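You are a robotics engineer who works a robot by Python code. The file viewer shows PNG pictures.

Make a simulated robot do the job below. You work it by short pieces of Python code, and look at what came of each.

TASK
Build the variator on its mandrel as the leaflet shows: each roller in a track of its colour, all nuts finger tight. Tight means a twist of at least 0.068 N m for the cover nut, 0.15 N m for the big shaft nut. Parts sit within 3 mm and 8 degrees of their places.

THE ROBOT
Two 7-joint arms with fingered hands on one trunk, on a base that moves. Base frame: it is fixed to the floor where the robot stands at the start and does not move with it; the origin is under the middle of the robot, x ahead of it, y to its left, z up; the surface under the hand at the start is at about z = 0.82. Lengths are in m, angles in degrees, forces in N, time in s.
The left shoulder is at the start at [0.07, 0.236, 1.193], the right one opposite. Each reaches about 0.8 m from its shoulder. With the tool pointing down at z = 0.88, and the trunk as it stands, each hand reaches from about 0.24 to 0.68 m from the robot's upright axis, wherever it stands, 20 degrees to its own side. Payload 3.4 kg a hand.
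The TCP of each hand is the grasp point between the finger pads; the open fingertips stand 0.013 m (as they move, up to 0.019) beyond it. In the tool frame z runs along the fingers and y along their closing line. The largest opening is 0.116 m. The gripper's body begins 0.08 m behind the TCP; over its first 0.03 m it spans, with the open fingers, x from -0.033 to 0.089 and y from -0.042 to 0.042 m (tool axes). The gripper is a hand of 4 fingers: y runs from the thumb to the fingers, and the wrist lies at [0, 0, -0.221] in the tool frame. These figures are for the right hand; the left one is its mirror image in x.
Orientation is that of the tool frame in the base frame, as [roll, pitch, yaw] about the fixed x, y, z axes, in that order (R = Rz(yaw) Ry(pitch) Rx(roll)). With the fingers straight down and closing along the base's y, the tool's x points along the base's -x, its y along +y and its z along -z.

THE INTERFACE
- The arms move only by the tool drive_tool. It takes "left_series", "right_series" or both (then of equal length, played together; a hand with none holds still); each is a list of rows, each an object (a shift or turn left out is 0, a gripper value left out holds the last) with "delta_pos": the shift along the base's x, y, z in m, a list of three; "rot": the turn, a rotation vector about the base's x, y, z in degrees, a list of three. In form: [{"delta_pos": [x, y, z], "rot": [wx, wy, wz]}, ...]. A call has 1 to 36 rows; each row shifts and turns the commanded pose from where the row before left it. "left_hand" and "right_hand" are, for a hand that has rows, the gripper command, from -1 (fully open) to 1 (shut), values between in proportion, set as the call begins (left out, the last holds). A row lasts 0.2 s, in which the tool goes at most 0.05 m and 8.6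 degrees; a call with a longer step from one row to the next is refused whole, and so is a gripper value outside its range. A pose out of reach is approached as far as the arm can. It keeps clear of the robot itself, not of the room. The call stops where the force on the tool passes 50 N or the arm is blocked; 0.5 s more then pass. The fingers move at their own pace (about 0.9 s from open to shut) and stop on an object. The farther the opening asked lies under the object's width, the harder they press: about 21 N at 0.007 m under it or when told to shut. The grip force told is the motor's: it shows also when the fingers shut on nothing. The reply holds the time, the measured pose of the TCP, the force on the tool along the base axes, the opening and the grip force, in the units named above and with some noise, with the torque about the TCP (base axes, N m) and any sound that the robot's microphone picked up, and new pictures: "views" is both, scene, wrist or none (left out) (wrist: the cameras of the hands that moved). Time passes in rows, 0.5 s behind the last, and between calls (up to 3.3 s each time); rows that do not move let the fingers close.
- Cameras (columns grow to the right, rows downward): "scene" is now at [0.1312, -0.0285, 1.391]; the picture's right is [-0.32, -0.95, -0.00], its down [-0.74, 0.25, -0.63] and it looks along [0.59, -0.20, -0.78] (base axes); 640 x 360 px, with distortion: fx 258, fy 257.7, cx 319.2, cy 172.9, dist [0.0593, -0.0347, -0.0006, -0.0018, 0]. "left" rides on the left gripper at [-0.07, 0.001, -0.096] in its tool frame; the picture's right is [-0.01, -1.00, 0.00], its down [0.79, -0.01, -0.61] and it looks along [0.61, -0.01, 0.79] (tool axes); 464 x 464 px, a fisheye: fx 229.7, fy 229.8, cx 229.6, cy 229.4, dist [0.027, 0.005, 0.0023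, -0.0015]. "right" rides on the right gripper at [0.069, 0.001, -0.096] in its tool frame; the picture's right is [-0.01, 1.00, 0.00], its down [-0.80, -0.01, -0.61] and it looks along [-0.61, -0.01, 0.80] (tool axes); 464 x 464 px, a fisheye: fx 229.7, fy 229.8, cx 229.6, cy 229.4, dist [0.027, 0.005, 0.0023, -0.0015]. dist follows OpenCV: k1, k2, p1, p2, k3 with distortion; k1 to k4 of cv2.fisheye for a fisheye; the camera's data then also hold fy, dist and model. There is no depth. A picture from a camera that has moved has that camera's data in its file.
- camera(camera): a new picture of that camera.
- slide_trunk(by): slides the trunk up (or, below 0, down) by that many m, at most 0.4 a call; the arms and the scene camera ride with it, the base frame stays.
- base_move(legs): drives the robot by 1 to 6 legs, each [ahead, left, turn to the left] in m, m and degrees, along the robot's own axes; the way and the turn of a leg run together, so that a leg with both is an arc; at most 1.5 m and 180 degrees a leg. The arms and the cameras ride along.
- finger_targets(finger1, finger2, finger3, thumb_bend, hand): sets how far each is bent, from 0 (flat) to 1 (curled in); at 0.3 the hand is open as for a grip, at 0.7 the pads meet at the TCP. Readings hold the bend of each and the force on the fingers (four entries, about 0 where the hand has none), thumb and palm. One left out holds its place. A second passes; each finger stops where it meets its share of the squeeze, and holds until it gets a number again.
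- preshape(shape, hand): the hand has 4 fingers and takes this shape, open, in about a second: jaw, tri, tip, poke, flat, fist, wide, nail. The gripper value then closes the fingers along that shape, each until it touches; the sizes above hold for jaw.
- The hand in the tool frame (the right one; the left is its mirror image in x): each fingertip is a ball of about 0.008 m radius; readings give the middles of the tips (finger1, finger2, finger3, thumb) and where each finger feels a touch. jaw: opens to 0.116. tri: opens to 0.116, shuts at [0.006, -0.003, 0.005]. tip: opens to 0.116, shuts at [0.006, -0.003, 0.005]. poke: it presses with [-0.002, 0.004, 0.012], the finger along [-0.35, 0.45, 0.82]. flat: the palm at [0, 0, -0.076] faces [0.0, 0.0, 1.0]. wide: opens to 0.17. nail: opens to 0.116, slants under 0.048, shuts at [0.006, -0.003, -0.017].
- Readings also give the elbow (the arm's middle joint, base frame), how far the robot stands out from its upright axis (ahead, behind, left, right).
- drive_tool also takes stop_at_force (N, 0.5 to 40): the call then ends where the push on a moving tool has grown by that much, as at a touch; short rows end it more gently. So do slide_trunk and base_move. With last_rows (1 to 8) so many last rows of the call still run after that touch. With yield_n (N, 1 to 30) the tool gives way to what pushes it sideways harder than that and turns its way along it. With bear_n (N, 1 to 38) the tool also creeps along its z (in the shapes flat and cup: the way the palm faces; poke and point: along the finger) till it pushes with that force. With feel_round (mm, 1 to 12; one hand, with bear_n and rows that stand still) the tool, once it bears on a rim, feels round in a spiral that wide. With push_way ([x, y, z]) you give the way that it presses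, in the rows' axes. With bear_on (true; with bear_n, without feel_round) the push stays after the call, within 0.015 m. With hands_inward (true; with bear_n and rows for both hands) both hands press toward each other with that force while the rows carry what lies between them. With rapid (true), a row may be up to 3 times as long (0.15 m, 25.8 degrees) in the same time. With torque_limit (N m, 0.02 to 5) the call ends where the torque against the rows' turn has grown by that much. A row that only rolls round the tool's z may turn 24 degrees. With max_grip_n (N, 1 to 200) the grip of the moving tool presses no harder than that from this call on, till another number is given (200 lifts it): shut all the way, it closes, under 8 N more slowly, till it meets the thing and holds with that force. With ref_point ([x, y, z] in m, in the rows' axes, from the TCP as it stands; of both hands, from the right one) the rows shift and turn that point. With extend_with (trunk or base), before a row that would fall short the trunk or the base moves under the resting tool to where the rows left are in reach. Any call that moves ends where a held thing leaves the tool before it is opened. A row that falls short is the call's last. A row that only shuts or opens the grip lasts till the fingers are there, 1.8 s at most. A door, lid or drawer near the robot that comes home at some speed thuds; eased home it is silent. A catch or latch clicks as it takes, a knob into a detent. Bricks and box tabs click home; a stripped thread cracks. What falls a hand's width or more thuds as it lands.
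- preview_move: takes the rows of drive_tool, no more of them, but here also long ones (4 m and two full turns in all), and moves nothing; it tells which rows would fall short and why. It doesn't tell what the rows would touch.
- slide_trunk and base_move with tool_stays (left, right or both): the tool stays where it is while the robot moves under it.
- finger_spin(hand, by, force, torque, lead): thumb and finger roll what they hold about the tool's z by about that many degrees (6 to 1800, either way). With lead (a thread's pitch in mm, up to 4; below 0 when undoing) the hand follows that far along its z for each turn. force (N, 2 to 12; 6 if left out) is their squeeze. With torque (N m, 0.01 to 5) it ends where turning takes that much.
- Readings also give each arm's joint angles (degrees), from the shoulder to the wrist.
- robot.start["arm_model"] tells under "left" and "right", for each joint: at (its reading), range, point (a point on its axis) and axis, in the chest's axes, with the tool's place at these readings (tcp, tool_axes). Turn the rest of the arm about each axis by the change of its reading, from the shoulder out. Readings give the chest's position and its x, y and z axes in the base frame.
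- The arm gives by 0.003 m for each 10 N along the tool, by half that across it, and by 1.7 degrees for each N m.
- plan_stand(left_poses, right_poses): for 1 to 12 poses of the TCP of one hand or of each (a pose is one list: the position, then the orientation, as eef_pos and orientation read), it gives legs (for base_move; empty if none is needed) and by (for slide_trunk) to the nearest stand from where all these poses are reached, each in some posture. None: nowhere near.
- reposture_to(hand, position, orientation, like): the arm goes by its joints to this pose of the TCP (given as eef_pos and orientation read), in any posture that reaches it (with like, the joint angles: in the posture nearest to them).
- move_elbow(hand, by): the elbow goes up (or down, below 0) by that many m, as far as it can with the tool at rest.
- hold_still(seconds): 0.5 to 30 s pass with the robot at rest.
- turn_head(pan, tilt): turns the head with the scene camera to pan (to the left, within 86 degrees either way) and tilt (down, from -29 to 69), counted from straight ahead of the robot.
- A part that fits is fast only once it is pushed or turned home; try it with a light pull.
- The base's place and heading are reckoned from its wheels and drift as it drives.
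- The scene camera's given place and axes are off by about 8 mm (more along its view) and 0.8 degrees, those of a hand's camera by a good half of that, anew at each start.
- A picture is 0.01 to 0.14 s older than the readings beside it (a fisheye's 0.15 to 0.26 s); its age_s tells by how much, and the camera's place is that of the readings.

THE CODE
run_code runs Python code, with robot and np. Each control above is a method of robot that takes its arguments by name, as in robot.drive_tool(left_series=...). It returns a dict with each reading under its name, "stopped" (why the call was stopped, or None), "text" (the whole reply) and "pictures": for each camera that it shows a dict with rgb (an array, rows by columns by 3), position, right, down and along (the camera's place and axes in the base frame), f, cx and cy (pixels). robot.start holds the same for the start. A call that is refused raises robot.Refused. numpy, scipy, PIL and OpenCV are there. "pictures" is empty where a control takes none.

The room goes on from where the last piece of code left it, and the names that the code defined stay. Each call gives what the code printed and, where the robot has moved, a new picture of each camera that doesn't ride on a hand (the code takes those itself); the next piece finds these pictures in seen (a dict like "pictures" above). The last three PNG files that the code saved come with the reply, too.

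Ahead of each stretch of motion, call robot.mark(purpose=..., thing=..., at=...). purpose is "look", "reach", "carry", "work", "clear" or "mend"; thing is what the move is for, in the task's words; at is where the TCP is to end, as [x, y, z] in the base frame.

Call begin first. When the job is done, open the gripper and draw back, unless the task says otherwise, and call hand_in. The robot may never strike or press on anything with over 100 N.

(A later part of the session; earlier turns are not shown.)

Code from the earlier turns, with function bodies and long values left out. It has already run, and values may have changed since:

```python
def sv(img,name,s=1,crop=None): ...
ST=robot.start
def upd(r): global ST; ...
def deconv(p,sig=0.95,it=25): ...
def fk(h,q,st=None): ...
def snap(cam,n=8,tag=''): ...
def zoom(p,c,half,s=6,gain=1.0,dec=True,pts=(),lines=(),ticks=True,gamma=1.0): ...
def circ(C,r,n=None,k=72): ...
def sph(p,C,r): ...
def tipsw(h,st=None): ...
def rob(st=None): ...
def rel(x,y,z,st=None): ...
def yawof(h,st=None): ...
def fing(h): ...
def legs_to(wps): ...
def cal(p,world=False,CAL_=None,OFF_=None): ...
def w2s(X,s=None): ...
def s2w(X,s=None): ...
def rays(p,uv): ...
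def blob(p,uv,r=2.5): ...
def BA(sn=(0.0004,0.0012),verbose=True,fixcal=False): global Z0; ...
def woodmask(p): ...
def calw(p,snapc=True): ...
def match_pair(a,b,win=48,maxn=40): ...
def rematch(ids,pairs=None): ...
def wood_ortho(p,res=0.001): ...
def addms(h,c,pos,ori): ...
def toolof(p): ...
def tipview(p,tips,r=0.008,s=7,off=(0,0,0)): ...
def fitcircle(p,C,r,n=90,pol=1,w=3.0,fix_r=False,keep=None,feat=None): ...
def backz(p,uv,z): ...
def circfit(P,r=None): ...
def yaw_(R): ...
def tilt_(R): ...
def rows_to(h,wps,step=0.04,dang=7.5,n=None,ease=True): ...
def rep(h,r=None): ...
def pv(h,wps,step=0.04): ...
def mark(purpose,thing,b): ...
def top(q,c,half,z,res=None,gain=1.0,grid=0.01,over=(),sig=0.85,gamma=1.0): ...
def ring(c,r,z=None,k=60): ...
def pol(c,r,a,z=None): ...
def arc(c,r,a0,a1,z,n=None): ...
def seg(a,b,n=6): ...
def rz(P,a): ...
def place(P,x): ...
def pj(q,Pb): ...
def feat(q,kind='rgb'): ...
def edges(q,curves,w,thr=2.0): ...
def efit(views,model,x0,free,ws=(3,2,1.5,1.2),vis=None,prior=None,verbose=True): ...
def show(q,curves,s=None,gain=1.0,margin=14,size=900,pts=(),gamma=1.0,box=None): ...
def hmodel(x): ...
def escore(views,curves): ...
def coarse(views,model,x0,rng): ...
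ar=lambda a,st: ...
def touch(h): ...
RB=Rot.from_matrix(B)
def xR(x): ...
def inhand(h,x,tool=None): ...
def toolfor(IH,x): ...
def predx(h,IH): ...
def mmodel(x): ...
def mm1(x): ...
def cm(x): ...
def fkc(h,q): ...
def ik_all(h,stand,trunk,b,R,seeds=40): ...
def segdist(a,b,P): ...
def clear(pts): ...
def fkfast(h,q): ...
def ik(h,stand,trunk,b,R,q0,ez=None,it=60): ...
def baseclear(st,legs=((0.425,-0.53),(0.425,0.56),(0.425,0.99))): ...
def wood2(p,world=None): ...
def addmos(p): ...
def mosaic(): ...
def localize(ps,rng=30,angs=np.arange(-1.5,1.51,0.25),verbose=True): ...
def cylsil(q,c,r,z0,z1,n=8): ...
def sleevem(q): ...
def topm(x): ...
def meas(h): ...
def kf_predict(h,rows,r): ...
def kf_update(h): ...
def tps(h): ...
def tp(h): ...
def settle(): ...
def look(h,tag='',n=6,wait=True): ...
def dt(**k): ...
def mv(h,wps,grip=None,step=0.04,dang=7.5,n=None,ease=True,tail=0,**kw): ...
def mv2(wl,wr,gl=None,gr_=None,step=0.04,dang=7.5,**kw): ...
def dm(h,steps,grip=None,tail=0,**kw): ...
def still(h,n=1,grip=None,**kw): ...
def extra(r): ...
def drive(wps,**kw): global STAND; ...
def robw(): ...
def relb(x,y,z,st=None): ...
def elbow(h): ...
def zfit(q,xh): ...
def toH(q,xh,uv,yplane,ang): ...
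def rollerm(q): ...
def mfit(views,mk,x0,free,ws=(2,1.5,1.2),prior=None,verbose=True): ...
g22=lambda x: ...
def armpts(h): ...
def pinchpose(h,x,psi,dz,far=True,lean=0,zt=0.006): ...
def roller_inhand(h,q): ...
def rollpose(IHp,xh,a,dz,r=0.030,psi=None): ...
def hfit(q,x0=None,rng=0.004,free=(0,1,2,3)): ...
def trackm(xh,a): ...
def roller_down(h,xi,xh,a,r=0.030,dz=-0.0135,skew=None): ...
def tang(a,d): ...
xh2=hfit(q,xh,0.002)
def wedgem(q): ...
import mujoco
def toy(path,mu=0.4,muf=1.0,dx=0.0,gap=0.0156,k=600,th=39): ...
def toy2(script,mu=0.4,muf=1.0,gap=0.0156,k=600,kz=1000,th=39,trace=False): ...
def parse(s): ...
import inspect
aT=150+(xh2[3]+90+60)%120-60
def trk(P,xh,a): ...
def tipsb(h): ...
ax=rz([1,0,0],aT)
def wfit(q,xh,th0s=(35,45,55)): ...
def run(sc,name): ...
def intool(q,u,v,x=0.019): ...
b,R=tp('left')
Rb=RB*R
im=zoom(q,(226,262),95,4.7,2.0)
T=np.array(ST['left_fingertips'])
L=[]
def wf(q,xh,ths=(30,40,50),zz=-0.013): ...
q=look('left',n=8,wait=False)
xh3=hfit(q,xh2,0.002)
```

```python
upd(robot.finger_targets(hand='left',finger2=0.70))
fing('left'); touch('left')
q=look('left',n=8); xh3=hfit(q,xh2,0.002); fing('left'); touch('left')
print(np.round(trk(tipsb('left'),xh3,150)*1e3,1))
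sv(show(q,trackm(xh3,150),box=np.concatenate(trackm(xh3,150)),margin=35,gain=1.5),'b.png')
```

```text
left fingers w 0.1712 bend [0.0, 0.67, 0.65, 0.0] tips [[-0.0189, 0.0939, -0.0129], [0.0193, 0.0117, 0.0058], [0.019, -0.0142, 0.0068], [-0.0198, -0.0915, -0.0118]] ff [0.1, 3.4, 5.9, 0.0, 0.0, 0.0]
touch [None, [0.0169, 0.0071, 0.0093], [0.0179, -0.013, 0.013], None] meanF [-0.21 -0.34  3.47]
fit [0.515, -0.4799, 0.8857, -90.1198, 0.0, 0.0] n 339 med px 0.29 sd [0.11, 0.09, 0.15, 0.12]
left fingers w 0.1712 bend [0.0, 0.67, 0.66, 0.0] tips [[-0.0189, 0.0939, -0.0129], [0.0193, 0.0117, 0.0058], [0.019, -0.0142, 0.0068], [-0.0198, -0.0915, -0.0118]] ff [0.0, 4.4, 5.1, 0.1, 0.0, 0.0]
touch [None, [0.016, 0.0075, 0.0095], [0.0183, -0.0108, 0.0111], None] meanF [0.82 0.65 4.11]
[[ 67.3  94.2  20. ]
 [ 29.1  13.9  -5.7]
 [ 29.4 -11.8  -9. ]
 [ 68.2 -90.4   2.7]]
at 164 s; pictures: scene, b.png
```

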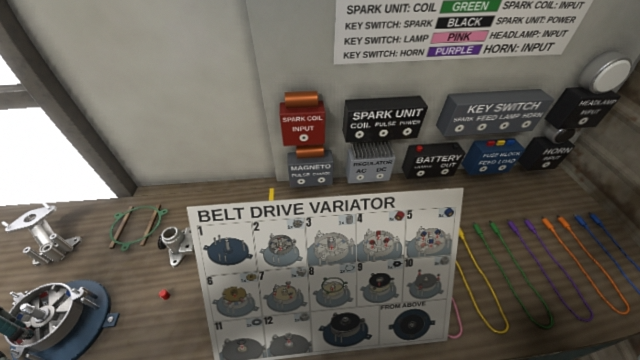

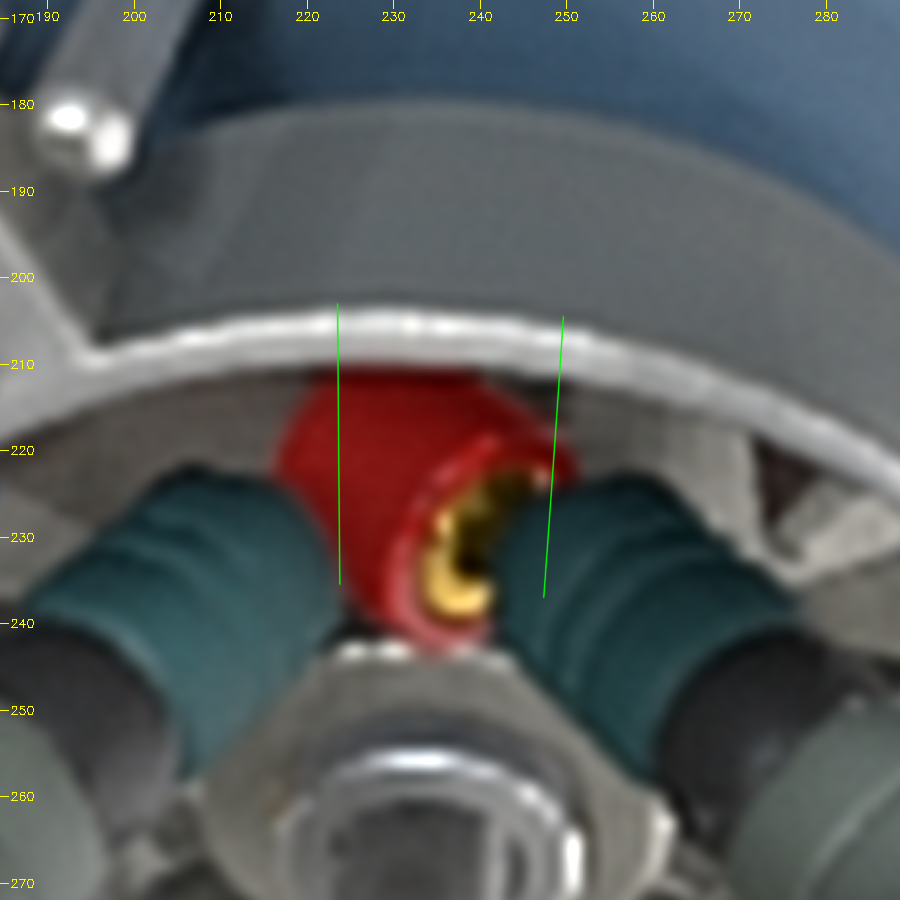

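```python
import os, time
print(os.cpu_count())
_M={}
def mk4(mu,muf,gap,slope,k,kz):
    key=(mu,muf,gap,slope,k,kz)
    if key in _M: return _M[key]
    g2=gap/2
    def fb(n,s): return f'<body name="{n}"><joint name="{n}x" type="slide" axis="1 0 0" damping="8"/><joint name="{n}y" type="slide" axis="0 1 0" damping="8"/><joint name="{n}z" type="slide" axis="0 0 1" damping="8"/><geom type="capsule" fromto="0 0 0 0 {s*0.011} 0.024" size="0.0079" mass="0.03" priority="1" friction="{muf} 0.002 0.0001" contype="2" conaffinity="1"/></body>'
    ac=lambda n:f'<position joint="{n}x" kp="2000"/><position joint="{n}y" kp="{k}"/><position joint="{n}z" kp="{kz}"/>'
    rim=''.join(f'<geom type="box" size="0.002 0.005 0.014" pos="{0.0545*np.cos(a)} {0.0545*np.sin(a)} 0.003" euler="0 0 {np.degrees(a)}"/>' for a in np.radians(np.arange(-50,51,10)))
    s=np.radians(slope); L=0.0105/np.sin(s)/2; cx=0.033+L*np.cos(s)+0.002*np.sin(s); cz=-0.0105+L*np.sin(s)-0.002*np.cos(s); xe=0.033+2*L*np.cos(s)
    xml=f'''<mujoco><option timestep="0.0005" cone="elliptic" impratio="5"/><default><geom solref="0.004 1" condim="4" friction="{mu} 0.0005 0.0001"/></default><worldbody>
    <geom type="box" size="0.03 0.015 0.01" pos="0.035 {g2+0.015} -0.01"/><geom type="box" size="0.03 0.015 0.01" pos="0.035 {-g2-0.015} -0.01"/><geom type="box" size="0.03 0.015 0.005" pos="0.035 0 -0.0155"/>
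    <geom type="cylinder" size="0.019 0.01" pos="0 0 -0.0062"/><geom type="cylinder" size="0.011 0.01" pos="0 0 -0.002"/><geom type="cylinder" size="0.007 0.03" pos="0 0 0.02"/>
    <geom type="box" size="{L} 0.008 0.002" pos="{cx} 0 {cz}" euler="0 {-slope} 0"/><geom type="box" size="0.005 0.008 0.002" pos="{xe+0.005} 0 -0.002"/>{rim}
    <geom type="box" size="0.005 0.002 0.007" pos="{0.048*0.866} {-0.024} 0.007" euler="0 0 -30"/>
    <body name="r"><freejoint/><geom type="cylinder" size="0.009 0.007" euler="90 0 0" mass="0.012"/></body>{fb('a',1)}{fb('b',-1)}
    </worldbody><actuator>{ac('a')}{ac('b')}</actuator></mujoco>'''
    m=mujoco.MjModel.from_xml_string(xml); _M[key]=(m,mujoco.MjData(m)); return _M[key]
def toy4(script,mu=0.25,muf=0.8,gap=0.0156,slope=37,k=1500,kz=1500,th=40,r0=32.5,trace=False):
    """script rows: (xl,yl,zl,xr,yr,zr) mm in the track frame, z over the web"""
    m,d=mk4(mu,muf,gap,slope,k,kz); mujoco.mj_resetData(m,d); P=np.array(script,float)*0.001; t=np.radians(th); g2=gap/2*1e3
    A=9-g2*np.sin(t); Bq=7-g2*np.cos(t); d.qpos[:3]=np.array([r0,np.sin(t)*A-np.cos(t)*Bq,np.sin(t)*Bq+np.cos(t)*A+0.05])*1e-3; d.qpos[3:7]=[np.cos(t/2),-np.sin(t/2),0,0]
    d.qpos[7:]=P[0]; d.ctrl[:]=P[0]; ang=lambda:-np.degrees(np.arcsin(d.xmat[1].reshape(3,3)[2,1])); fm=0
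    mujoco.mj_step(m,d,nstep=60)
    for a,b in zip(P[:-1],P[1:]):
        n=int(np.abs(b-a).max()/0.025/0.005)+1
        for i in range(n):
            d.ctrl[:]=a+(b-a)*(i+1)/n; mujoco.mj_step(m,d,nstep=10); fm=max(fm,np.linalg.norm(d.actuator_force[:3]),np.linalg.norm(d.actuator_force[3:]))
        if trace: print(np.round(d.qpos[:3]*1e3,1),round(ang()),np.round(d.actuator_force,1))
    mujoco.mj_step(m,d,nstep=500)
    return ang(),d.qpos[0]*1e3,d.qpos[1]*1e3,d.qpos[2]*1e3,fm
far=(30,80,40)
t0=time.time()
print(toy4([far+(29.5,-15,8.6),far+(29.5,-11.5,8.4),far+(32,-11,8.4),far+(35,-11,8.4),far+(38,-10.5,8.4),far+(38,-13,20)],trace=True),time.time()-t0)
for xe in (33,35,37,39):
  for ye in (-12,-11,-10,-9):
    out=[toy4([far+(29.5,-15,8.6),far+(29.5,-11.5,8.4),far+(xe,ye,8.4),far+(xe,ye-2,22)],mu=mu,muf=muf) for mu in (0.15,0.25,0.35) for muf in (0.6,1.0)]
    print(xe,ye,' '.join('%3d/%4.1f/%4.1fN'%(o[0],o[3],o[4]) for o in out))
```

```text
2
[32.6  2.6  4.7] 33 [ 0.   0.   0.3  0.   1.7 -0.2]
[34.8  2.9  5.6] 27 [ 0.   0.   0.3  0.6  1.9 -0.4]
[35.3  3.   5.7] 27 [ 0.   0.   0.3  5.6  1.7 -0.4]
[35.7  3.2  5.8] 28 [ 0.   0.   0.3 10.5  2.  -0.8]
[30.1  0.9  3.5] 52 [ 0.   0.   0.3 -0.  -0.   0.4]
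(np.float64(52.192485242691994), np.float64(30.11789644301739), np.float64(0.8766136939786888), np.float64(3.4927160285447973), np.float64(10.757303964235085)) 0.19646167755126953
33 -12  48/ 3.5/ 2.5N  49/ 3.5/ 2.8N  46/ 3.5/ 2.5N  46/ 3.5/ 2.8N  39/ 3.7/ 2.6N  40/ 3.7/ 2.9N
33 -11  51/ 3.5/ 2.7N  52/ 3.5/ 2.8N  46/ 3.5/ 2.8N  46/ 3.5/ 2.9N  41/ 3.6/ 2.9N  41/ 3.6/ 3.0N
33 -10  50/ 3.5/ 3.4N  49/ 3.5/ 3.4N  46/ 3.5/ 3.4N  45/ 3.5/ 3.5N  42/ 3.6/ 3.6N  42/ 3.6/ 3.7N
33 -9  48/ 3.5/ 4.3N  49/ 3.5/ 4.3N  47/ 3.5/ 4.4N  46/ 3.5/ 4.4N  43/ 3.6/ 4.7N  45/ 3.5/ 4.7N
35 -12  51/ 3.5/ 5.9N  51/ 3.5/ 6.1N  48/ 3.5/ 5.9N  47/ 3.5/ 6.2N  41/ 3.6/ 6.0N  38/ 3.8/ 6.3N
35 -11  52/ 3.5/ 5.7N  51/ 3.5/ 5.9N  48/ 3.5/ 5.8N  46/ 3.5/ 6.0N  42/ 3.6/ 6.0N  41/ 3.6/ 6.1N
35 -10  51/ 3.5/ 5.6N  51/ 3.5/ 6.2N  50/ 3.5/ 5.8N  49/ 3.5/ 6.3N  43/ 3.6/ 6.0N  41/ 3.6/ 6.4N
35 -9  49/ 3.5/ 5.7N  49/ 3.5/ 6.5N  47/ 3.5/ 6.0N  47/ 3.5/ 6.6N  42/ 3.6/ 6.3N  41/ 3.6/ 6.8N
37 -12   0/-1.5/ 9.2N  51/ 3.5/ 9.2N  48/ 3.5/ 9.3N  47/ 3.5/ 9.3N  42/ 3.6/ 9.4N  41/ 3.6/ 9.4N
37 -11   0/-1.5/ 8.9N  50/ 3.5/ 9.2N   0/-1.5/ 9.0N  49/ 3.5/ 9.2N  43/ 3.5/ 9.2N  41/ 3.6/ 9.4N
37 -10   0/-1.5/ 8.3N   0/-1.5/ 9.2N   0/-1.5/ 8.5N  51/ 3.5/ 9.3N  44/ 3.5/ 8.9N  43/ 3.6/ 9.5N
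37 -9  52/ 3.5/ 7.6N  51/ 3.5/ 9.5N  51/ 3.5/ 8.0N  49/ 3.5/ 9.6N  42/ 3.6/ 8.5N  45/ 3.5/ 9.8N
39 -12   0/-1.5/12.5N  52/ 3.5/12.5N   0/-1.5/12.6N  47/ 3.5/12.6N   0/-1.5/12.7N  43/ 3.6/12.7N
39 -11   0/-1.5/11.8N   0/-1.5/12.3N   0/-1.5/12.1N  49/ 3.5/12.4N   0/-1.5/12.5N   0/-1.5/12.6N
39 -10   0/-1.5/ 9.9N   0/-1.5/12.3N   0/-1.5/10.7N   0/-1.5/12.4N   0/-1.5/11.5N   0/-1.5/12.6N
39 -9  50/ 3.5/ 8.5N   0/-1.5/12.4N  51/ 3.5/ 9.3N  52/ 3.5/12.5N  44/ 3.5/10.3N  47/ 3.5/12.7N
at 164 s; pictures: none, as the robot has not moved
```

```python
exec(inspect.getsource(mk4).replace('size="0.005 0.002 0.007" pos="{0.048*0.866} {-0.024} 0.007"','size="0.005 0.0018 0.007" pos="{0.0494*0.866} {-0.0247} 0.007"').replace('{s*0.011} 0.024','{s*0.009} 0.024'))
_M.clear()
E=[(mu,muf,sl) for mu in (0.15,0.25,0.4) for muf,sl in ((0.6,33),(1.0,40))]
t0=time.time()
for zr in (8.4,9.4):
 for xe in (36,38,40):
  for ye in (-12.5,-11.5,-10.5,-9.5,-8.5):
    out=[toy4([far+(29.5,-15,zr),far+(29.5,-11.5,zr),far+(xe,ye,zr),far+(xe-1,ye-3,18)],mu=mu,muf=muf,slope=sl) for mu,muf,sl in E]
    print(zr,xe,ye,' '.join('%3d/%4.1f/%4.1fN'%(o[0],o[3],o[4]) for o in out))
print(time.time()-t0)
print(toy4([far+(29.5,-15,8.4),far+(29.5,-11.5,8.4)]+[far+(x,-11.5+(x-29.5)*0.12,8.4) for x in (31,33,35,36,37,38,39,40)]+[far+(39,-14,18)],trace=True))
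```

```text
8.4 36 -12.5   0/-1.5/ 3.6N   0/-1.5/ 3.9N   0/-1.5/ 3.7N   0/-1.5/ 3.9N  36/ 4.0/ 3.8N   0/-1.5/ 4.3N
8.4 36 -11.5   0/-1.5/ 3.2N   0/-1.5/ 3.6N   0/-1.5/ 3.2N   0/-1.5/ 3.5N  37/ 3.9/ 3.4N   0/-1.5/ 3.8N
8.4 36 -10.5   0/-1.5/ 3.2N   0/-1.5/ 3.6N  47/ 3.5/ 3.3N   0/-1.5/ 3.5N  39/ 3.7/ 3.6N   0/-1.5/ 3.8N
8.4 36 -9.5  51/ 3.5/ 3.8N  50/ 3.5/ 4.1N  48/ 3.5/ 3.9N  51/ 3.5/ 4.2N  39/ 3.7/ 4.1N   0/-1.5/ 4.7N
8.4 36 -8.5  49/ 3.5/ 4.9N  53/ 3.5/ 5.2N  44/ 3.5/ 5.0N  48/ 3.5/ 5.4N  40/ 3.7/ 5.3N  43/ 3.6/ 5.9N
8.4 38 -12.5   0/-1.5/ 6.3N   0/-1.5/ 7.2N   0/-1.5/ 6.5N   0/-1.5/ 7.1N  37/ 3.9/ 6.7N   0/-1.5/ 7.5N
8.4 38 -11.5   0/-1.5/ 5.5N   0/-1.5/ 6.8N   0/-1.5/ 5.7N   0/-1.5/ 6.7N  37/ 3.9/ 6.0N   0/-1.5/ 7.1N
8.4 38 -10.5   0/-1.5/ 4.9N   0/-1.5/ 6.4N   0/-1.5/ 5.3N   0/-1.5/ 6.4N  39/ 3.7/ 5.8N   0/-1.5/ 6.6N
8.4 38 -9.5   0/-1.5/ 4.9N   0/-1.5/ 6.1N   0/-1.5/ 5.2N   0/-1.5/ 6.2N  40/ 3.7/ 5.8N  23/ 4.6/ 6.5N
8.4 38 -8.5  50/ 3.5/ 5.3N  51/ 3.5/ 6.0N  49/ 3.5/ 5.6N  52/ 3.5/ 6.1N  41/ 3.6/ 5.7N  43/ 3.6/ 6.8N
8.4 40 -12.5   0/-1.5/ 8.1N   0/-1.5/10.2N   0/-1.5/ 8.5N   0/-1.5/10.2N   0/-1.5/ 8.8N   0/-1.5/10.6N
8.4 40 -11.5   0/-1.5/ 6.6N   0/-1.5/ 9.9N   0/-1.5/ 7.2N   0/-1.5/ 9.9N   0/-1.5/ 7.5N   0/-1.5/10.2N
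8.4 40 -10.5   0/-1.5/ 5.8N   0/-1.5/ 9.2N   0/-1.5/ 6.3N   0/-1.5/ 9.4N   0/-1.5/ 6.6N  22/ 4.5/ 9.5N
8.4 40 -9.5   0/-1.5/ 5.6N   0/-1.5/ 8.1N   0/-1.5/ 6.1N   0/-1.5/ 8.5N  40/ 3.7/ 5.7N   0/-1.5/ 8.9N
8.4 40 -8.5  50/ 3.5/ 5.9N   0/-1.5/ 7.2N   0/-1.5/ 6.3N   0/-1.5/ 7.5N  40/ 3.7/ 6.2N  43/ 3.6/ 8.8N
9.4 36 -12.5  49/ 3.5/ 2.5N   0/-1.5/ 3.1N  42/ 3.6/ 2.6N   0/-1.5/ 3.2N  32/ 4.2/ 2.5N   0/-1.5/ 3.8N
9.4 36 -11.5   0/-1.5/ 1.7N   0/-1.5/ 2.3N   0/-1.5/ 1.7N   0/-1.5/ 2.3N  34/ 4.1/ 1.9N   0/-1.5/ 3.5N
9.4 36 -10.5   0/-1.5/ 2.0N   0/-1.5/ 2.5N   0/-1.5/ 2.1N   0/-1.5/ 2.7N  36/ 3.9/ 2.2N   0/-1.5/ 3.6N
9.4 36 -9.5  52/ 3.5/ 3.1N   0/-1.5/ 3.6N  47/ 3.5/ 3.3N   0/-1.5/ 3.8N  38/ 3.8/ 3.6N   0/-1.5/ 4.5N
9.4 36 -8.5  50/ 3.5/ 4.3N  52/ 3.5/ 4.7N  47/ 3.5/ 4.5N  51/ 3.5/ 4.9N  39/ 3.7/ 4.7N  41/ 3.6/ 5.7N
9.4 38 -12.5   0/-1.5/ 4.7N   0/-1.5/ 6.2N   0/-1.5/ 4.6N   0/-1.5/ 6.3N  35/ 4.0/ 4.8N   0/-1.5/ 7.0N
9.4 38 -11.5   0/-1.5/ 3.7N   0/-1.5/ 5.4N   0/-1.5/ 3.7N   0/-1.5/ 5.4N  36/ 3.9/ 3.7N   0/-1.5/ 6.5N
9.4 38 -10.5   0/-1.5/ 3.3N   0/-1.5/ 4.7N   0/-1.5/ 3.5N   0/-1.5/ 4.7N  21/ 4.4/ 3.3N   0/-1.5/ 6.0N
9.4 38 -9.5   0/-1.5/ 3.6N   0/-1.5/ 4.5N   0/-1.5/ 3.7N   0/-1.5/ 4.6N  39/ 3.7/ 3.6N   0/-1.5/ 6.0N
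9.4 38 -8.5  51/ 3.5/ 4.6N   0/-1.5/ 5.3N  49/ 3.5/ 4.6N   0/-1.5/ 5.5N  39/ 3.7/ 4.8N  24/ 4.8/ 6.6N
9.4 40 -12.5   0/-1.5/ 5.7N   0/-1.5/ 9.2N   0/-1.5/ 5.6N   0/-1.5/ 9.3N   0/-1.5/ 5.8N  41/ 3.6/10.1N
9.4 40 -11.5   0/-1.5/ 4.7N   0/-1.5/ 8.0N   0/-1.5/ 5.0N   0/-1.5/ 8.1N   0/-1.5/ 4.7N  42/ 3.6/ 9.4N
9.4 40 -10.5   0/-1.5/ 4.2N   0/-1.5/ 6.8N   0/-1.5/ 4.4N   0/-1.5/ 7.0N   0/-1.5/ 4.2N  40/ 3.7/ 8.5N
9.4 40 -9.5   0/-1.5/ 4.3N   0/-1.5/ 5.7N   0/-1.5/ 4.3N   0/-1.5/ 6.4N  40/ 3.7/ 3.9N  42/ 3.6/ 8.0N
9.4 40 -8.5   0/-1.5/ 5.0N   0/-1.5/ 5.8N   0/-1.5/ 5.0N   0/-1.5/ 6.5N  40/ 3.7/ 4.9N   0/-1.5/ 7.9N
36.377283334732056
[32.6  2.6  4.7] 33 [ 0.   0.   0.3  0.   1.7 -0.1]
[33.9  2.8  5.4] 28 [ 0.   0.   0.3  0.5  1.6 -0.2]
[35.8  2.9  5.8] 26 [ 0.   0.   0.3  0.5  1.7 -0.3]
[37.5  3.   6.3] 24 [ 0.   0.   0.3  1.2  1.9 -0.6]
[37.7  3.1  6.4] 24 [ 0.   0.   0.3  2.7  1.9 -0.8]
[37.9  3.2  6.6] 23 [ 0.   0.   0.3  4.   1.9 -1. ]
[38.3  3.3  6.9] 23 [ 0.   0.   0.3  5.2  1.8 -1.2]
[38.7  3.5  7.1] 23 [ 0.   0.   0.3  6.3  1.8 -1.6]
[39.1  3.6  7.4] 23 [ 0.   0.   0.3  7.2  1.8 -2. ]
[28.1 -0.5 -1.5] 0 [ 0.   0.   0.3 -0.  -0.5  0.5]
(np.float64(0.0023198013579677147), np.float64(27.996438065022605), np.float64(-0.533522541552424), np.float64(-1.504325841152686), np.float64(7.719780195517756))
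at 164 s; pictures: none, as the robot has not moved
```

```python
upd(robot.finger_targets(hand='left',finger2=0.60))
fing('left'); touch('left')
dm('left',[(rz([0.0053,0.0037,0.0007],aT),10,6)],tail=2)
fing('left'); touch('left')
q=look('left',n=8); xh3=hfit(q,xh2,0.002); fing('left'); touch('left')
print(np.round(trk(tipsb('left'),xh3,150)*1e3,1))
sv(show(q,trackm(xh3,150),box=np.concatenate(trackm(xh3,150)),margin=35,gain=1.5),'b.png')
```

```text
left fingers w 0.1712 bend [0.0, 0.61, 0.67, 0.0] tips [[-0.0189, 0.0939, -0.0129], [0.0189, 0.0207, 0.0064], [0.0194, -0.0134, 0.0057], [-0.0198, -0.0915, -0.0118]] ff [0.1, 0.0, 5.6, 0.0, 0.0, 0.0]
touch [None, None, [0.018, -0.0115, 0.0133], None] meanF [0.34 1.03 2.36]
left t=167.7 at [ 0.4658 -0.4577  0.8854] yaw 159.9 tilt [-1.6 -4.7] F [ 0.5 -1.   2.4] M [ 0.05 -0.07 -0.02] w 0.1712 g 1.6 j [  88  140 -106  119  -92   76   64]
left fingers w 0.1712 bend [0.0, 0.61, 0.67, 0.0] tips [[-0.0189, 0.0939, -0.0129], [0.0189, 0.0207, 0.0064], [0.0189, -0.013, 0.0028], [-0.0198, -0.0915, -0.0118]] ff [0.1, 0.0, 3.7, 0.0, 0.1, 0.0]
touch [None, None, [0.0194, -0.0212, 0.0016], None] meanF [ 1.31 -2.13  2.95]
fit [0.5139, -0.4792, 0.8873, -89.923, 0.0, 0.0] n 328 med px 0.30 sd [0.15, 0.12, 0.17, 0.13]
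left fingers w 0.1711 bend [0.0, 0.61, 0.69, 0.0] tips [[-0.0189, 0.0939, -0.0129], [0.0189, 0.0207, 0.0064], [0.0189, -0.0102, 0.0042], [-0.0198, -0.0915, -0.0118]] ff [0.0, 0.0, 6.7, 0.0, 0.1, 0.0]
touch [None, None, [0.0181, -0.012, 0.0047], None] meanF [0.96 0.78 3.82]
[[ 56.2  99.4  19.5]
 [ 31.1  22.7  -6. ]
 [ 36.4  -7.8  -6.5]
 [ 88.7 -82.3   2.2]]
at 168 s; pictures: scene, b.png
```

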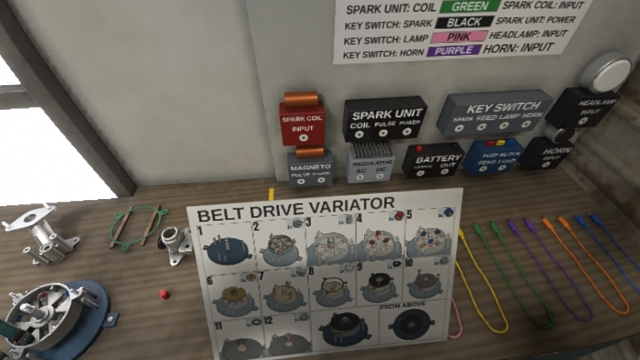

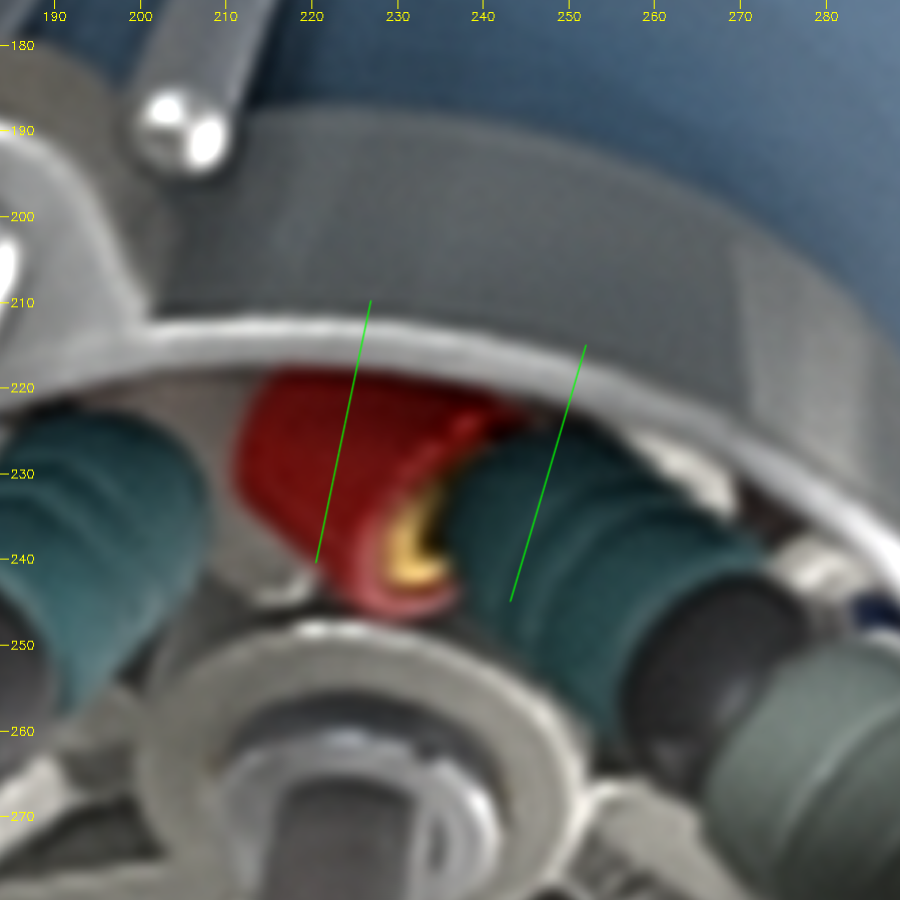

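```python
def wf2(q,xh,ths,zs,r0=0.035,y0=0.003):
    best=[]
    for zz in zs:
      for th in ths:
        x0=np.r_[xh[:3]+rz([r0,y0,zz],aT),aT-90,th,0]
        x1=coarse([q],wedgem(q),x0,{0:ar(0.002,0.001),1:ar(0.002,0.001)})
        x=mfit([q],wedgem,x1,[0,1,4],ws=(1.5,1.2)); print(np.round(trk(x[:3],xh,150)*1e3,1)); best.append(x)
    return best
xs=wf2(q,xh3,(22,32,40),(-0.012,))
bx=np.concatenate(trackm(xh3,150))
sv(np.hstack([show(q,wedgem(q)(x),box=bx,margin=14,gain=1.7,size=520) for x in xs]),'b.png')
sv(show(q,[],box=bx,margin=14,gain=2.0),'a.png') if False else None
```

```text
fit [0.4812, -0.4666, 0.8753, 60.0433, 24.5347, 0.0] n 103 med px 0.40 sd [0.17, 0.25, 1.84]
[ 34.6   5.4 -12. ]
fit [0.481, -0.4667, 0.8753, 60.0433, 28.3226, 0.0] n 100 med px 0.40 sd [0.18, 0.28, 2.64]
[ 34.7   5.6 -12. ]
fit [0.4805, -0.4646, 0.8753, 60.0433, 44.4873, 0.0] n 103 med px 0.32 sd [0.17, 0.17, 1.46]
[ 36.1   4.1 -12. ]
at 168 s; pictures: b.png
```

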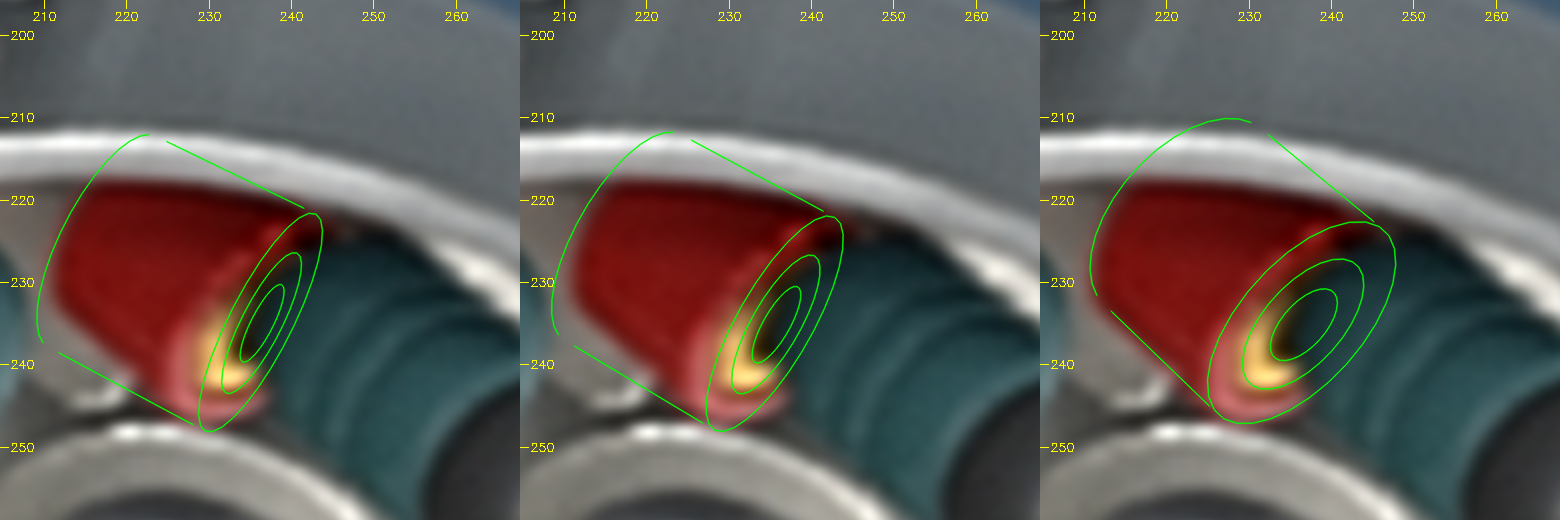

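```python
E=[(mu,muf,sl) for mu in (0.15,0.25,0.4) for muf,sl in ((0.6,33),(1.0,40))]
def tr(name,R1,zl,xl,yl0=24,sq=21):
    L0=(xl,yl0,zl); L1=(xl,R1[1]+sq,zl)
    sc=[L0+(29.5,-15,8.6),L0+(29.5,-11.5,8.6),L0+(35.5,-8,10),L0+R1,L1+R1,(L1[0],L1[1],zl+8,R1[0],R1[1],R1[2]+8)]
    out=[toy4(sc,mu=mu,muf=muf,slope=sl,kz=1100) for mu,muf,sl in E]
    print('%-26s'%name,' '.join('%3d/%4.1f/%4.1f'%(o[0],o[2],o[3]) for o in out))
print(toy4([far+(29.5,-15,8.6),far+(29.5,-11.5,8.6),far+(35.5,-8,10)],kz=1100,trace=True))
for R1 in ((35.5,-8,10),(34.5,-10,8.5),(33.5,-11,8),(33.5,-11,9.5),(32,-11.5,8)):
  for zl in (8.5,9.5,10.5,11.5):
    tr('%s zl%.1f'%(R1,zl),R1,zl,R1[0]-2)
```

```text
[32.6  2.6  4.8] 34 [ 0.   0.   0.3  0.   1.6 -0.1]
[37.9  4.6  7.3] 36 [ 0.   0.   0.3  1.1  3.7 -1.8]
(np.float64(35.292972454998264), np.float64(38.11877049399879), np.float64(4.651988779608903), np.float64(7.395784316692926), np.float64(4.286025397373392))
(35.5, -8, 10) zl8.5         6/ 2.5/14.1   6/ 2.5/14.7   6/ 2.4/13.9   6/ 2.5/14.4   6/ 2.3/13.2   7/ 2.4/14.0
(35.5, -8, 10) zl9.5         3/ 2.6/14.1   3/ 2.6/14.7   3/ 2.6/13.9   3/ 2.6/14.4   3/ 2.5/13.1   3/ 2.5/14.0
(35.5, -8, 10) zl10.5        0/ 2.8/14.0   0/ 2.8/14.7   0/ 2.7/13.8   0/ 2.7/14.4   0/ 2.7/12.8   0/ 2.7/14.0
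(35.5, -8, 10) zl11.5       -2/ 3.0/13.6  -2/ 3.0/14.7  -2/ 3.0/13.3  -2/ 2.9/14.3  13/ 1.7/11.6  -1/ 2.9/13.8
(34.5, -10, 8.5) zl8.5       1/ 0.8/13.6   1/ 0.8/14.2   1/ 0.8/13.5   1/ 0.8/14.1   1/ 0.7/13.0   1/ 0.7/13.8
(34.5, -10, 8.5) zl9.5      -1/ 1.0/13.6  -1/ 0.9/14.1  -1/ 0.9/13.5  -1/ 0.9/14.1  -1/ 0.9/13.1  -1/ 0.9/13.8
(34.5, -10, 8.5) zl10.5     -4/ 1.2/13.7  -4/ 1.1/14.1  -4/ 1.1/13.6  -4/ 1.1/14.1  -4/ 1.1/13.1  -4/ 1.1/13.8
(34.5, -10, 8.5) zl11.5     -7/ 1.4/13.6  -7/ 1.3/14.1  -7/ 1.4/13.5  -7/ 1.3/14.1  -7/ 1.4/12.8  -7/ 1.3/13.8
(33.5, -11, 8) zl8.5         0/-0.1/13.2  -1/-0.1/13.5   0/-0.1/13.3  -1/-0.1/13.7   0/-0.1/12.7  -1/-0.1/13.4
(33.5, -11, 8) zl9.5        -3/ 0.1/13.2  -4/ 0.1/13.6  -3/ 0.1/13.2  -4/ 0.1/13.8  -3/ 0.1/12.7  -4/ 0.1/13.4
(33.5, -11, 8) zl10.5       -6/ 0.3/13.4  -7/ 0.3/13.6  -6/ 0.3/13.2  -7/ 0.3/13.8  -6/ 0.4/12.7  -7/ 0.3/13.5
(33.5, -11, 8) zl11.5       -9/ 0.5/13.5  -9/ 0.5/13.7  -9/ 0.5/13.4  -9/ 0.4/13.9  -9/ 0.7/12.6  -9/ 0.5/13.6
(33.5, -11, 9.5) zl8.5       4/-0.4/13.2   4/-0.4/14.2   4/-0.4/13.3   5/-0.4/14.3   4/-0.4/12.6   5/-0.4/13.9
(33.5, -11, 9.5) zl9.5       1/-0.2/13.2   1/-0.3/14.3   1/-0.3/13.1   1/-0.3/14.4   1/-0.2/12.6   1/-0.3/14.0
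(33.5, -11, 9.5) zl10.5     -1/ 0.0/13.2  -1/-0.1/14.3  -1/-0.0/13.2  -1/-0.1/14.5  -1/ 0.0/12.6  -1/-0.1/14.1
(33.5, -11, 9.5) zl11.5     -4/ 0.3/13.2  -4/ 0.1/14.4  -4/ 0.2/13.2  -4/ 0.1/14.5  -4/ 0.3/12.4  -4/ 0.1/14.2
(32, -11.5, 8) zl8.5         0/-0.6/12.5   0/-0.7/13.2   0/-0.6/12.7   0/-0.7/13.6   0/-0.6/12.7   0/-0.7/13.6
(32, -11.5, 8) zl9.5        -3/-0.4/12.4  -3/-0.5/13.3  -3/-0.4/12.6  -3/-0.5/13.6  -3/-0.4/12.7  -3/-0.5/13.8
(32, -11.5, 8) zl10.5       -6/-0.1/12.5  -6/-0.3/13.3  -6/-0.2/12.6  -6/-0.3/13.7  -6/-0.2/12.7  -6/-0.4/13.8
(32, -11.5, 8) zl11.5       -9/ 0.2/12.5  -9/-0.1/13.5  -9/ 0.1/12.7  -9/-0.1/13.8  -9/ 0.1/12.6  -9/-0.1/13.8
at 168 s; pictures: none, as the robot has not moved
```

```python
ax2=rz([1,0,0],158)
dm('left',[(rz([-0.0006,-0.0012,-0.0012],aT),ax2*-3.0+[0,0,-4],3)],tail=2)
q=look('left',n=8); xh3=hfit(q,xh2,0.002); fing('left'); touch('left')
print(np.round(trk(tipsb('left'),xh3,150)*1e3,1))
xs=wf2(q,xh3,(28,38),(-0.0115,))
sv(show(q,trackm(xh3,150),box=np.concatenate(trackm(xh3,150)),margin=30,gain=1.6),'b.png')
```

```text
left t=169.9 at [ 0.4662 -0.4562  0.8846] yaw 156.0 tilt [-0.7 -1.9] F [-2.2 -1.2  5. ] M [ 0.1  -0.12 -0.01] w 0.1711 g 3.6 j [  88  141 -106  121  -96   75   62]
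fit [0.5139, -0.4786, 0.8878, -89.9938, 0.0, 0.0] n 316 med px 0.38 sd [0.18, 0.11, 0.22, 0.21]
left fingers w 0.1711 bend [0.0, 0.61, 0.67, 0.0] tips [[-0.0189, 0.0939, -0.0129], [0.0189, 0.0207, 0.0064], [0.0184, -0.0129, 0.005], [-0.0198, -0.0915, -0.0118]] ff [0.0, 0.0, 7.1, 0.0, 0.0, 0.1]
touch [None, None, [0.0177, -0.0207, 0.0029], None] meanF [-0.96 -1.21  4.63]
[[ 62.  100.   13.5]
 [ 31.8  24.   -8.2]
 [ 35.8  -9.4  -8. ]
 [ 82.  -84.2   5.9]]
fit [0.4807, -0.4642, 0.8763, 60.0433, 20.9832, 0.0] n 116 med px 0.32 sd [0.14, 0.16, 1.25]
[ 35.9   4.  -11.5]
fit [0.4816, -0.463, 0.8763, 60.0433, 37.9319, 0.0] n 108 med px 0.29 sd [0.17, 0.14, 1.4]
[ 35.7   2.6 -11.5]
at 170 s; pictures: scene, b.png
```

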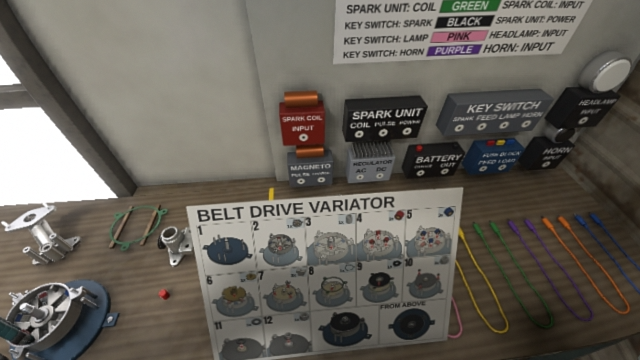

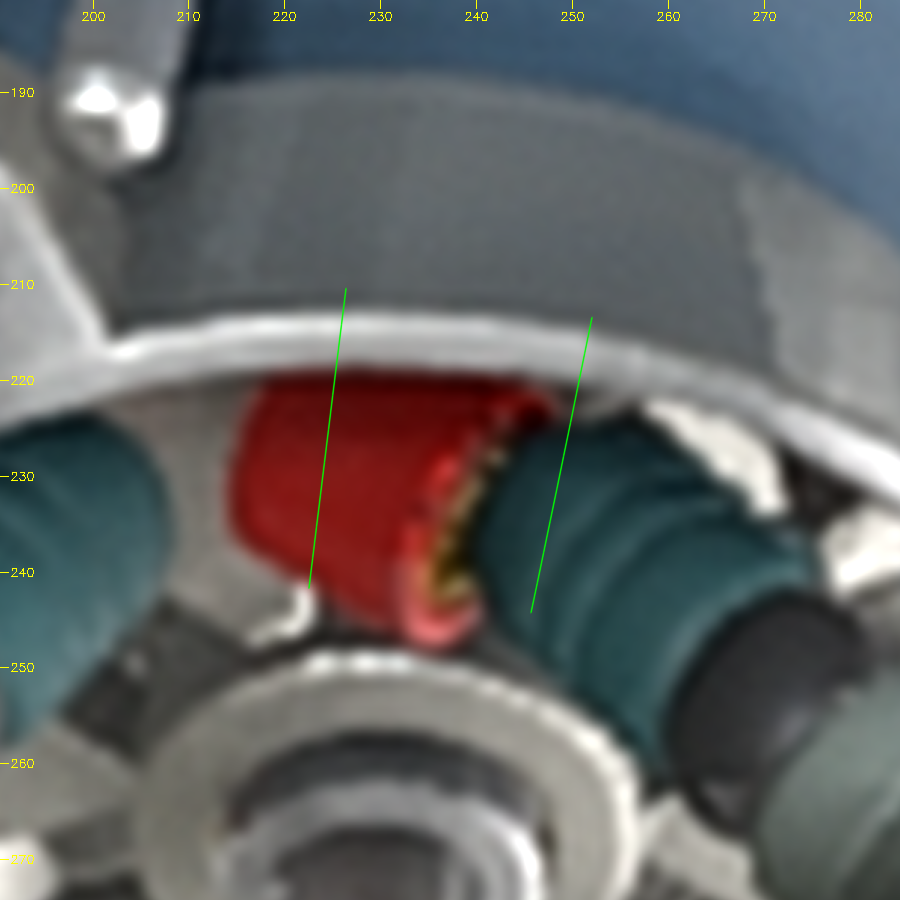

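```python
upd(robot.finger_targets(hand='left',finger2=0.695))
fing('left'); touch('left')
q=look('left',n=8); xh3=hfit(q,xh2,0.002); fing('left'); touch('left')
print(np.round(trk(tipsb('left'),xh3,150)*1e3,1))
xs=wf2(q,xh3,(5,20),(-0.0115,))
sv(show(q,trackm(xh3,150),box=np.concatenate(trackm(xh3,150)),margin=30,gain=1.6),'b.png')
```

```text
left fingers w 0.1711 bend [0.0, 0.66, 0.65, 0.0] tips [[-0.0189, 0.0939, -0.0129], [0.019, 0.0131, 0.0057], [0.0193, -0.0153, 0.0055], [-0.0198, -0.0915, -0.0118]] ff [0.1, 5.2, 9.2, 0.0, 0.0, 0.0]
touch [None, [0.0191, 0.0067, 0.0081], [0.0182, -0.0177, 0.005], None] meanF [-2.16 -4.12  4.61]
fit [0.5145, -0.4774, 0.8868, -89.2906, 0.0, 0.0] n 319 med px 0.40 sd [0.16, 0.13, 0.2, 0.19]
left fingers w 0.1711 bend [0.0, 0.66, 0.66, 0.0] tips [[-0.0189, 0.0939, -0.0129], [0.0185, 0.015, 0.0053], [0.0191, -0.0142, 0.0039], [-0.0198, -0.0915, -0.0118]] ff [0.0, 5.7, 6.2, 0.0, 0.0, 0.1]
touch [None, [0.0188, 0.0084, 0.0074], [0.0174, -0.015, 0.0047], None] meanF [-1.21 -3.28  4.37]
[[ 63.2 100.6  14.5]
 [ 33.   19.3  -6.3]
 [ 35.   -9.9  -5.9]
 [ 80.9 -83.8   6.9]]
fit [0.4832, -0.465, 0.8753, 60.0433, 6.9257, 0.0] n 112 med px 0.25 sd [0.21, 0.14, 0.99]
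[ 33.4   4.5 -11.5]
fit [0.4835, -0.4649, 0.8753, 60.0433, 9.7892, 0.0] n 99 med px 0.39 sd [0.26, 0.2, 1.53]
[ 33.1   4.3 -11.5]
at 172 s; pictures: scene, b.png
```

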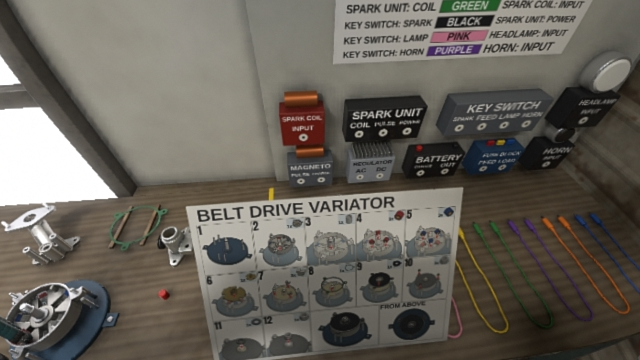

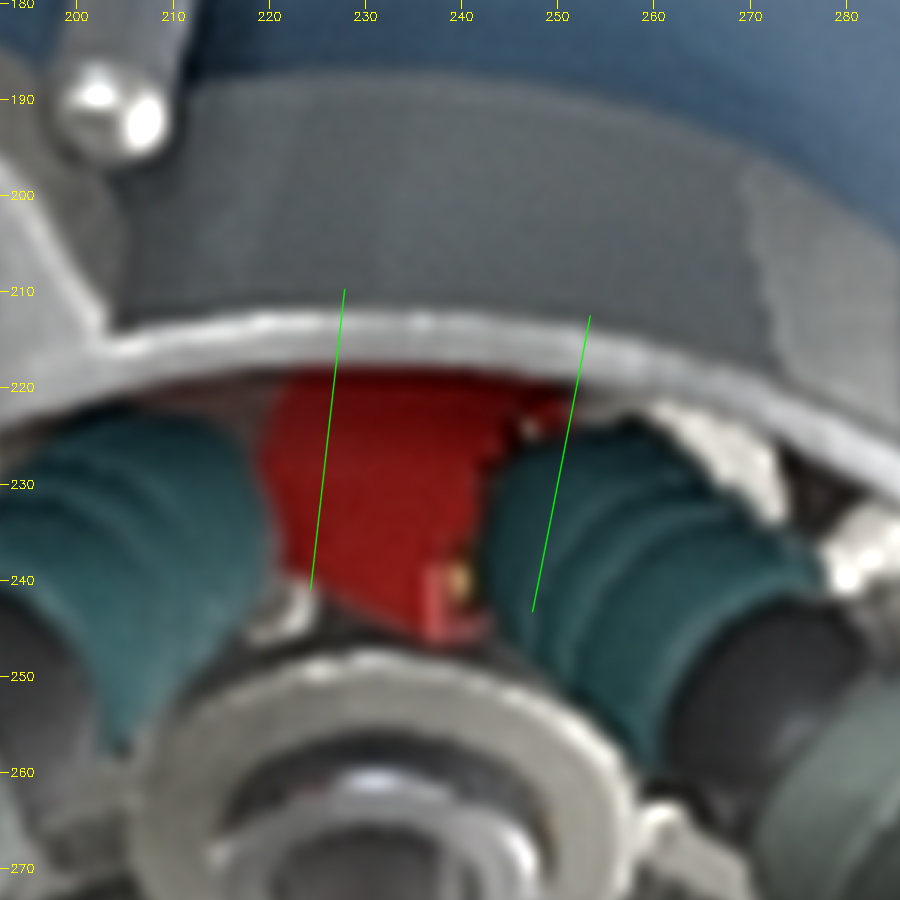

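```python
b,R=tp('left'); pc=tipsb('left')[1:3].mean(0); arm=pc-b
d=rz([-0.0045,-0.0022,0.0],aT)-(rz(arm,-6)-arm)
dm('left',[(d,ax2*-1.5+[0,0,-6],5)],tail=2)
q=look('left',n=8); xh3=hfit(q,xh2,0.002); fing('left'); touch('left')
print(np.round(trk(tipsb('left'),xh3,150)*1e3,1))
xs=wf2(q,xh3,(0,8),(-0.0115,),r0=0.03,y0=0.001)
sv(show(q,trackm(xh3,150)+wedgem(q)(xs[0]),box=np.concatenate(trackm(xh3,150)),margin=25,gain=1.6),'b.png')
```

```text
left t=174.1 at [ 0.4715 -0.4553  0.8852] yaw 149.9 tilt [-0.1 -0.5] F [-1.1 -2.5  3.3] M [-0.02 -0.01  0.  ] w 0.1711 g 4.1 j [  88  140 -106  122  -97   74   58]
fit [0.5155, -0.4789, 0.8864, -90.0805, 0.0, 0.0] n 347 med px 0.28 sd [0.11, 0.08, 0.15, 0.13]
left fingers w 0.1711 bend [0.0, 0.65, 0.65, 0.0] tips [[-0.0189, 0.0939, -0.0129], [0.0185, 0.015, 0.0053], [0.0194, -0.014, 0.0054], [-0.0198, -0.0915, -0.0118]] ff [0.0, 5.2, 2.8, 0.0, 0.0, 0.1]
touch [None, [0.0175, 0.0075, 0.0076], [0.0177, -0.0081, 0.0091], None] meanF [-1.43 -2.58  2.83]
[[ 68.4  96.5  12.9]
 [ 30.8  17.8  -6. ]
 [ 29.9 -11.2  -6.4]
 [ 69.2 -88.8   9.9]]
fit [0.4881, -0.4657, 0.8749, 60.0433, 3.1551, 0.0] n 106 med px 0.32 sd [0.27, 0.16, 1.52]
[ 30.3   2.4 -11.5]
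fit [0.4888, -0.4665, 0.8749, 60.0433, 8.1993, 0.0] n 107 med px 0.35 sd [0.33, 0.23, 1.27]
[ 29.3   2.7 -11.5]
at 175 s; pictures: scene, b.png
```

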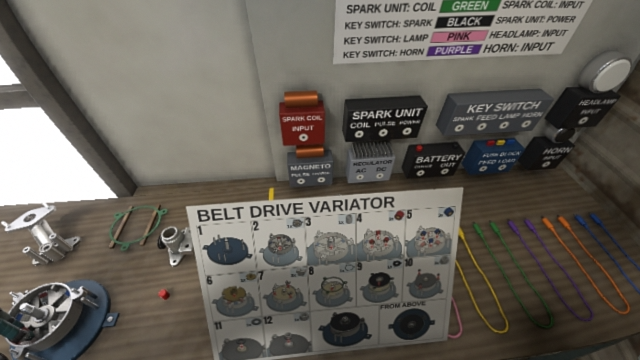

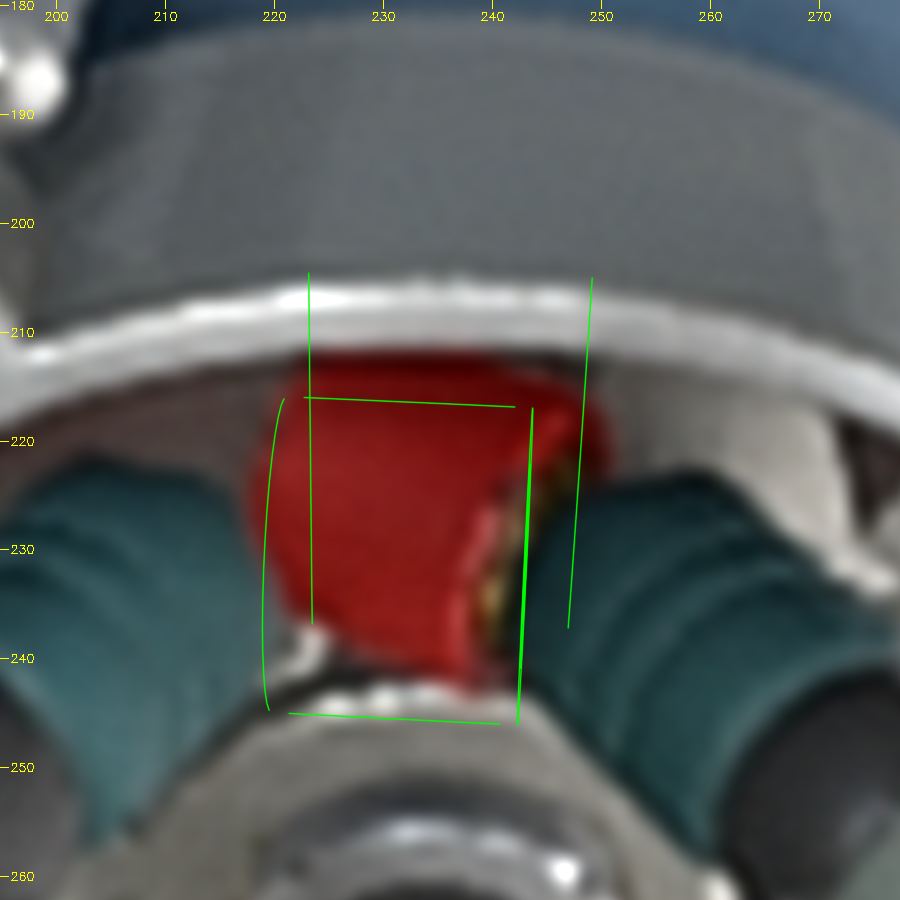

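```python
def redmask(q):
    f=deconv(q,0.85,12)['rgbf']; return (f[...,0]-0.5*(f[...,1]+f[...,2]))/(f[...,0]+12)
bx=np.concatenate(trackm(xh3,150)); ims=[]
for th,zc in ((15,4.0),(22,4.5),(28,5.0),(22,7)):
    x0=np.r_[xh3[:3]+rz([0.0325,0.002,-0.017+zc*1e-3],aT),aT-90,th,0]
    x1=coarse([q],wedgem(q),x0,{0:ar(0.002,0.0005),1:ar(0.002,0.0005)})
    x=mfit([q],wedgem,x1,[0,1],ws=(1.5,1.2)); c=trk(x[:3],xh3,150)*1e3; t=np.radians(th)
    print(th,np.round(c,1),'right bottom corner y %.1f z %.1f'%(c[1]-7*np.cos(t)-9*np.sin(t),c[2]+17+7*np.sin(t)-9*np.cos(t)))
    ims.append(show(q,wedgem(q)(x)+trackm(xh3,150),box=bx,margin=10,gain=1.9,size=520))
sv(np.vstack([np.hstack(ims[:2]),np.hstack(ims[2:])]),'b.png')
```

```text
fit [0.4868, -0.4646, 0.8734, 60.0433, 15.0, 0.0] n 115 med px 0.46 sd [0.23, 0.19]
15 [ 32.    2.1 -13. ] right bottom corner y -7.0 z -2.9
fit [0.4865, -0.4637, 0.8739, 60.0433, 22.0, 0.0] n 105 med px 0.34 sd [0.22, 0.2]
22 [ 32.7   1.4 -12.5] right bottom corner y -8.5 z -1.2
fit [0.4859, -0.4628, 0.8744, 60.0433, 28.0, 0.0] n 99 med px 0.45 sd [0.2, 0.18]
28 [ 33.7   1.  -12. ] right bottom corner y -9.4 z 0.3
fit [0.4845, -0.4626, 0.8764, 60.0433, 22.0, 0.0] n 106 med px 0.36 sd [0.19, 0.17]
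22 [ 35.    1.5 -10. ] right bottom corner y -8.4 z 1.3
at 175 s; pictures: b.png
```

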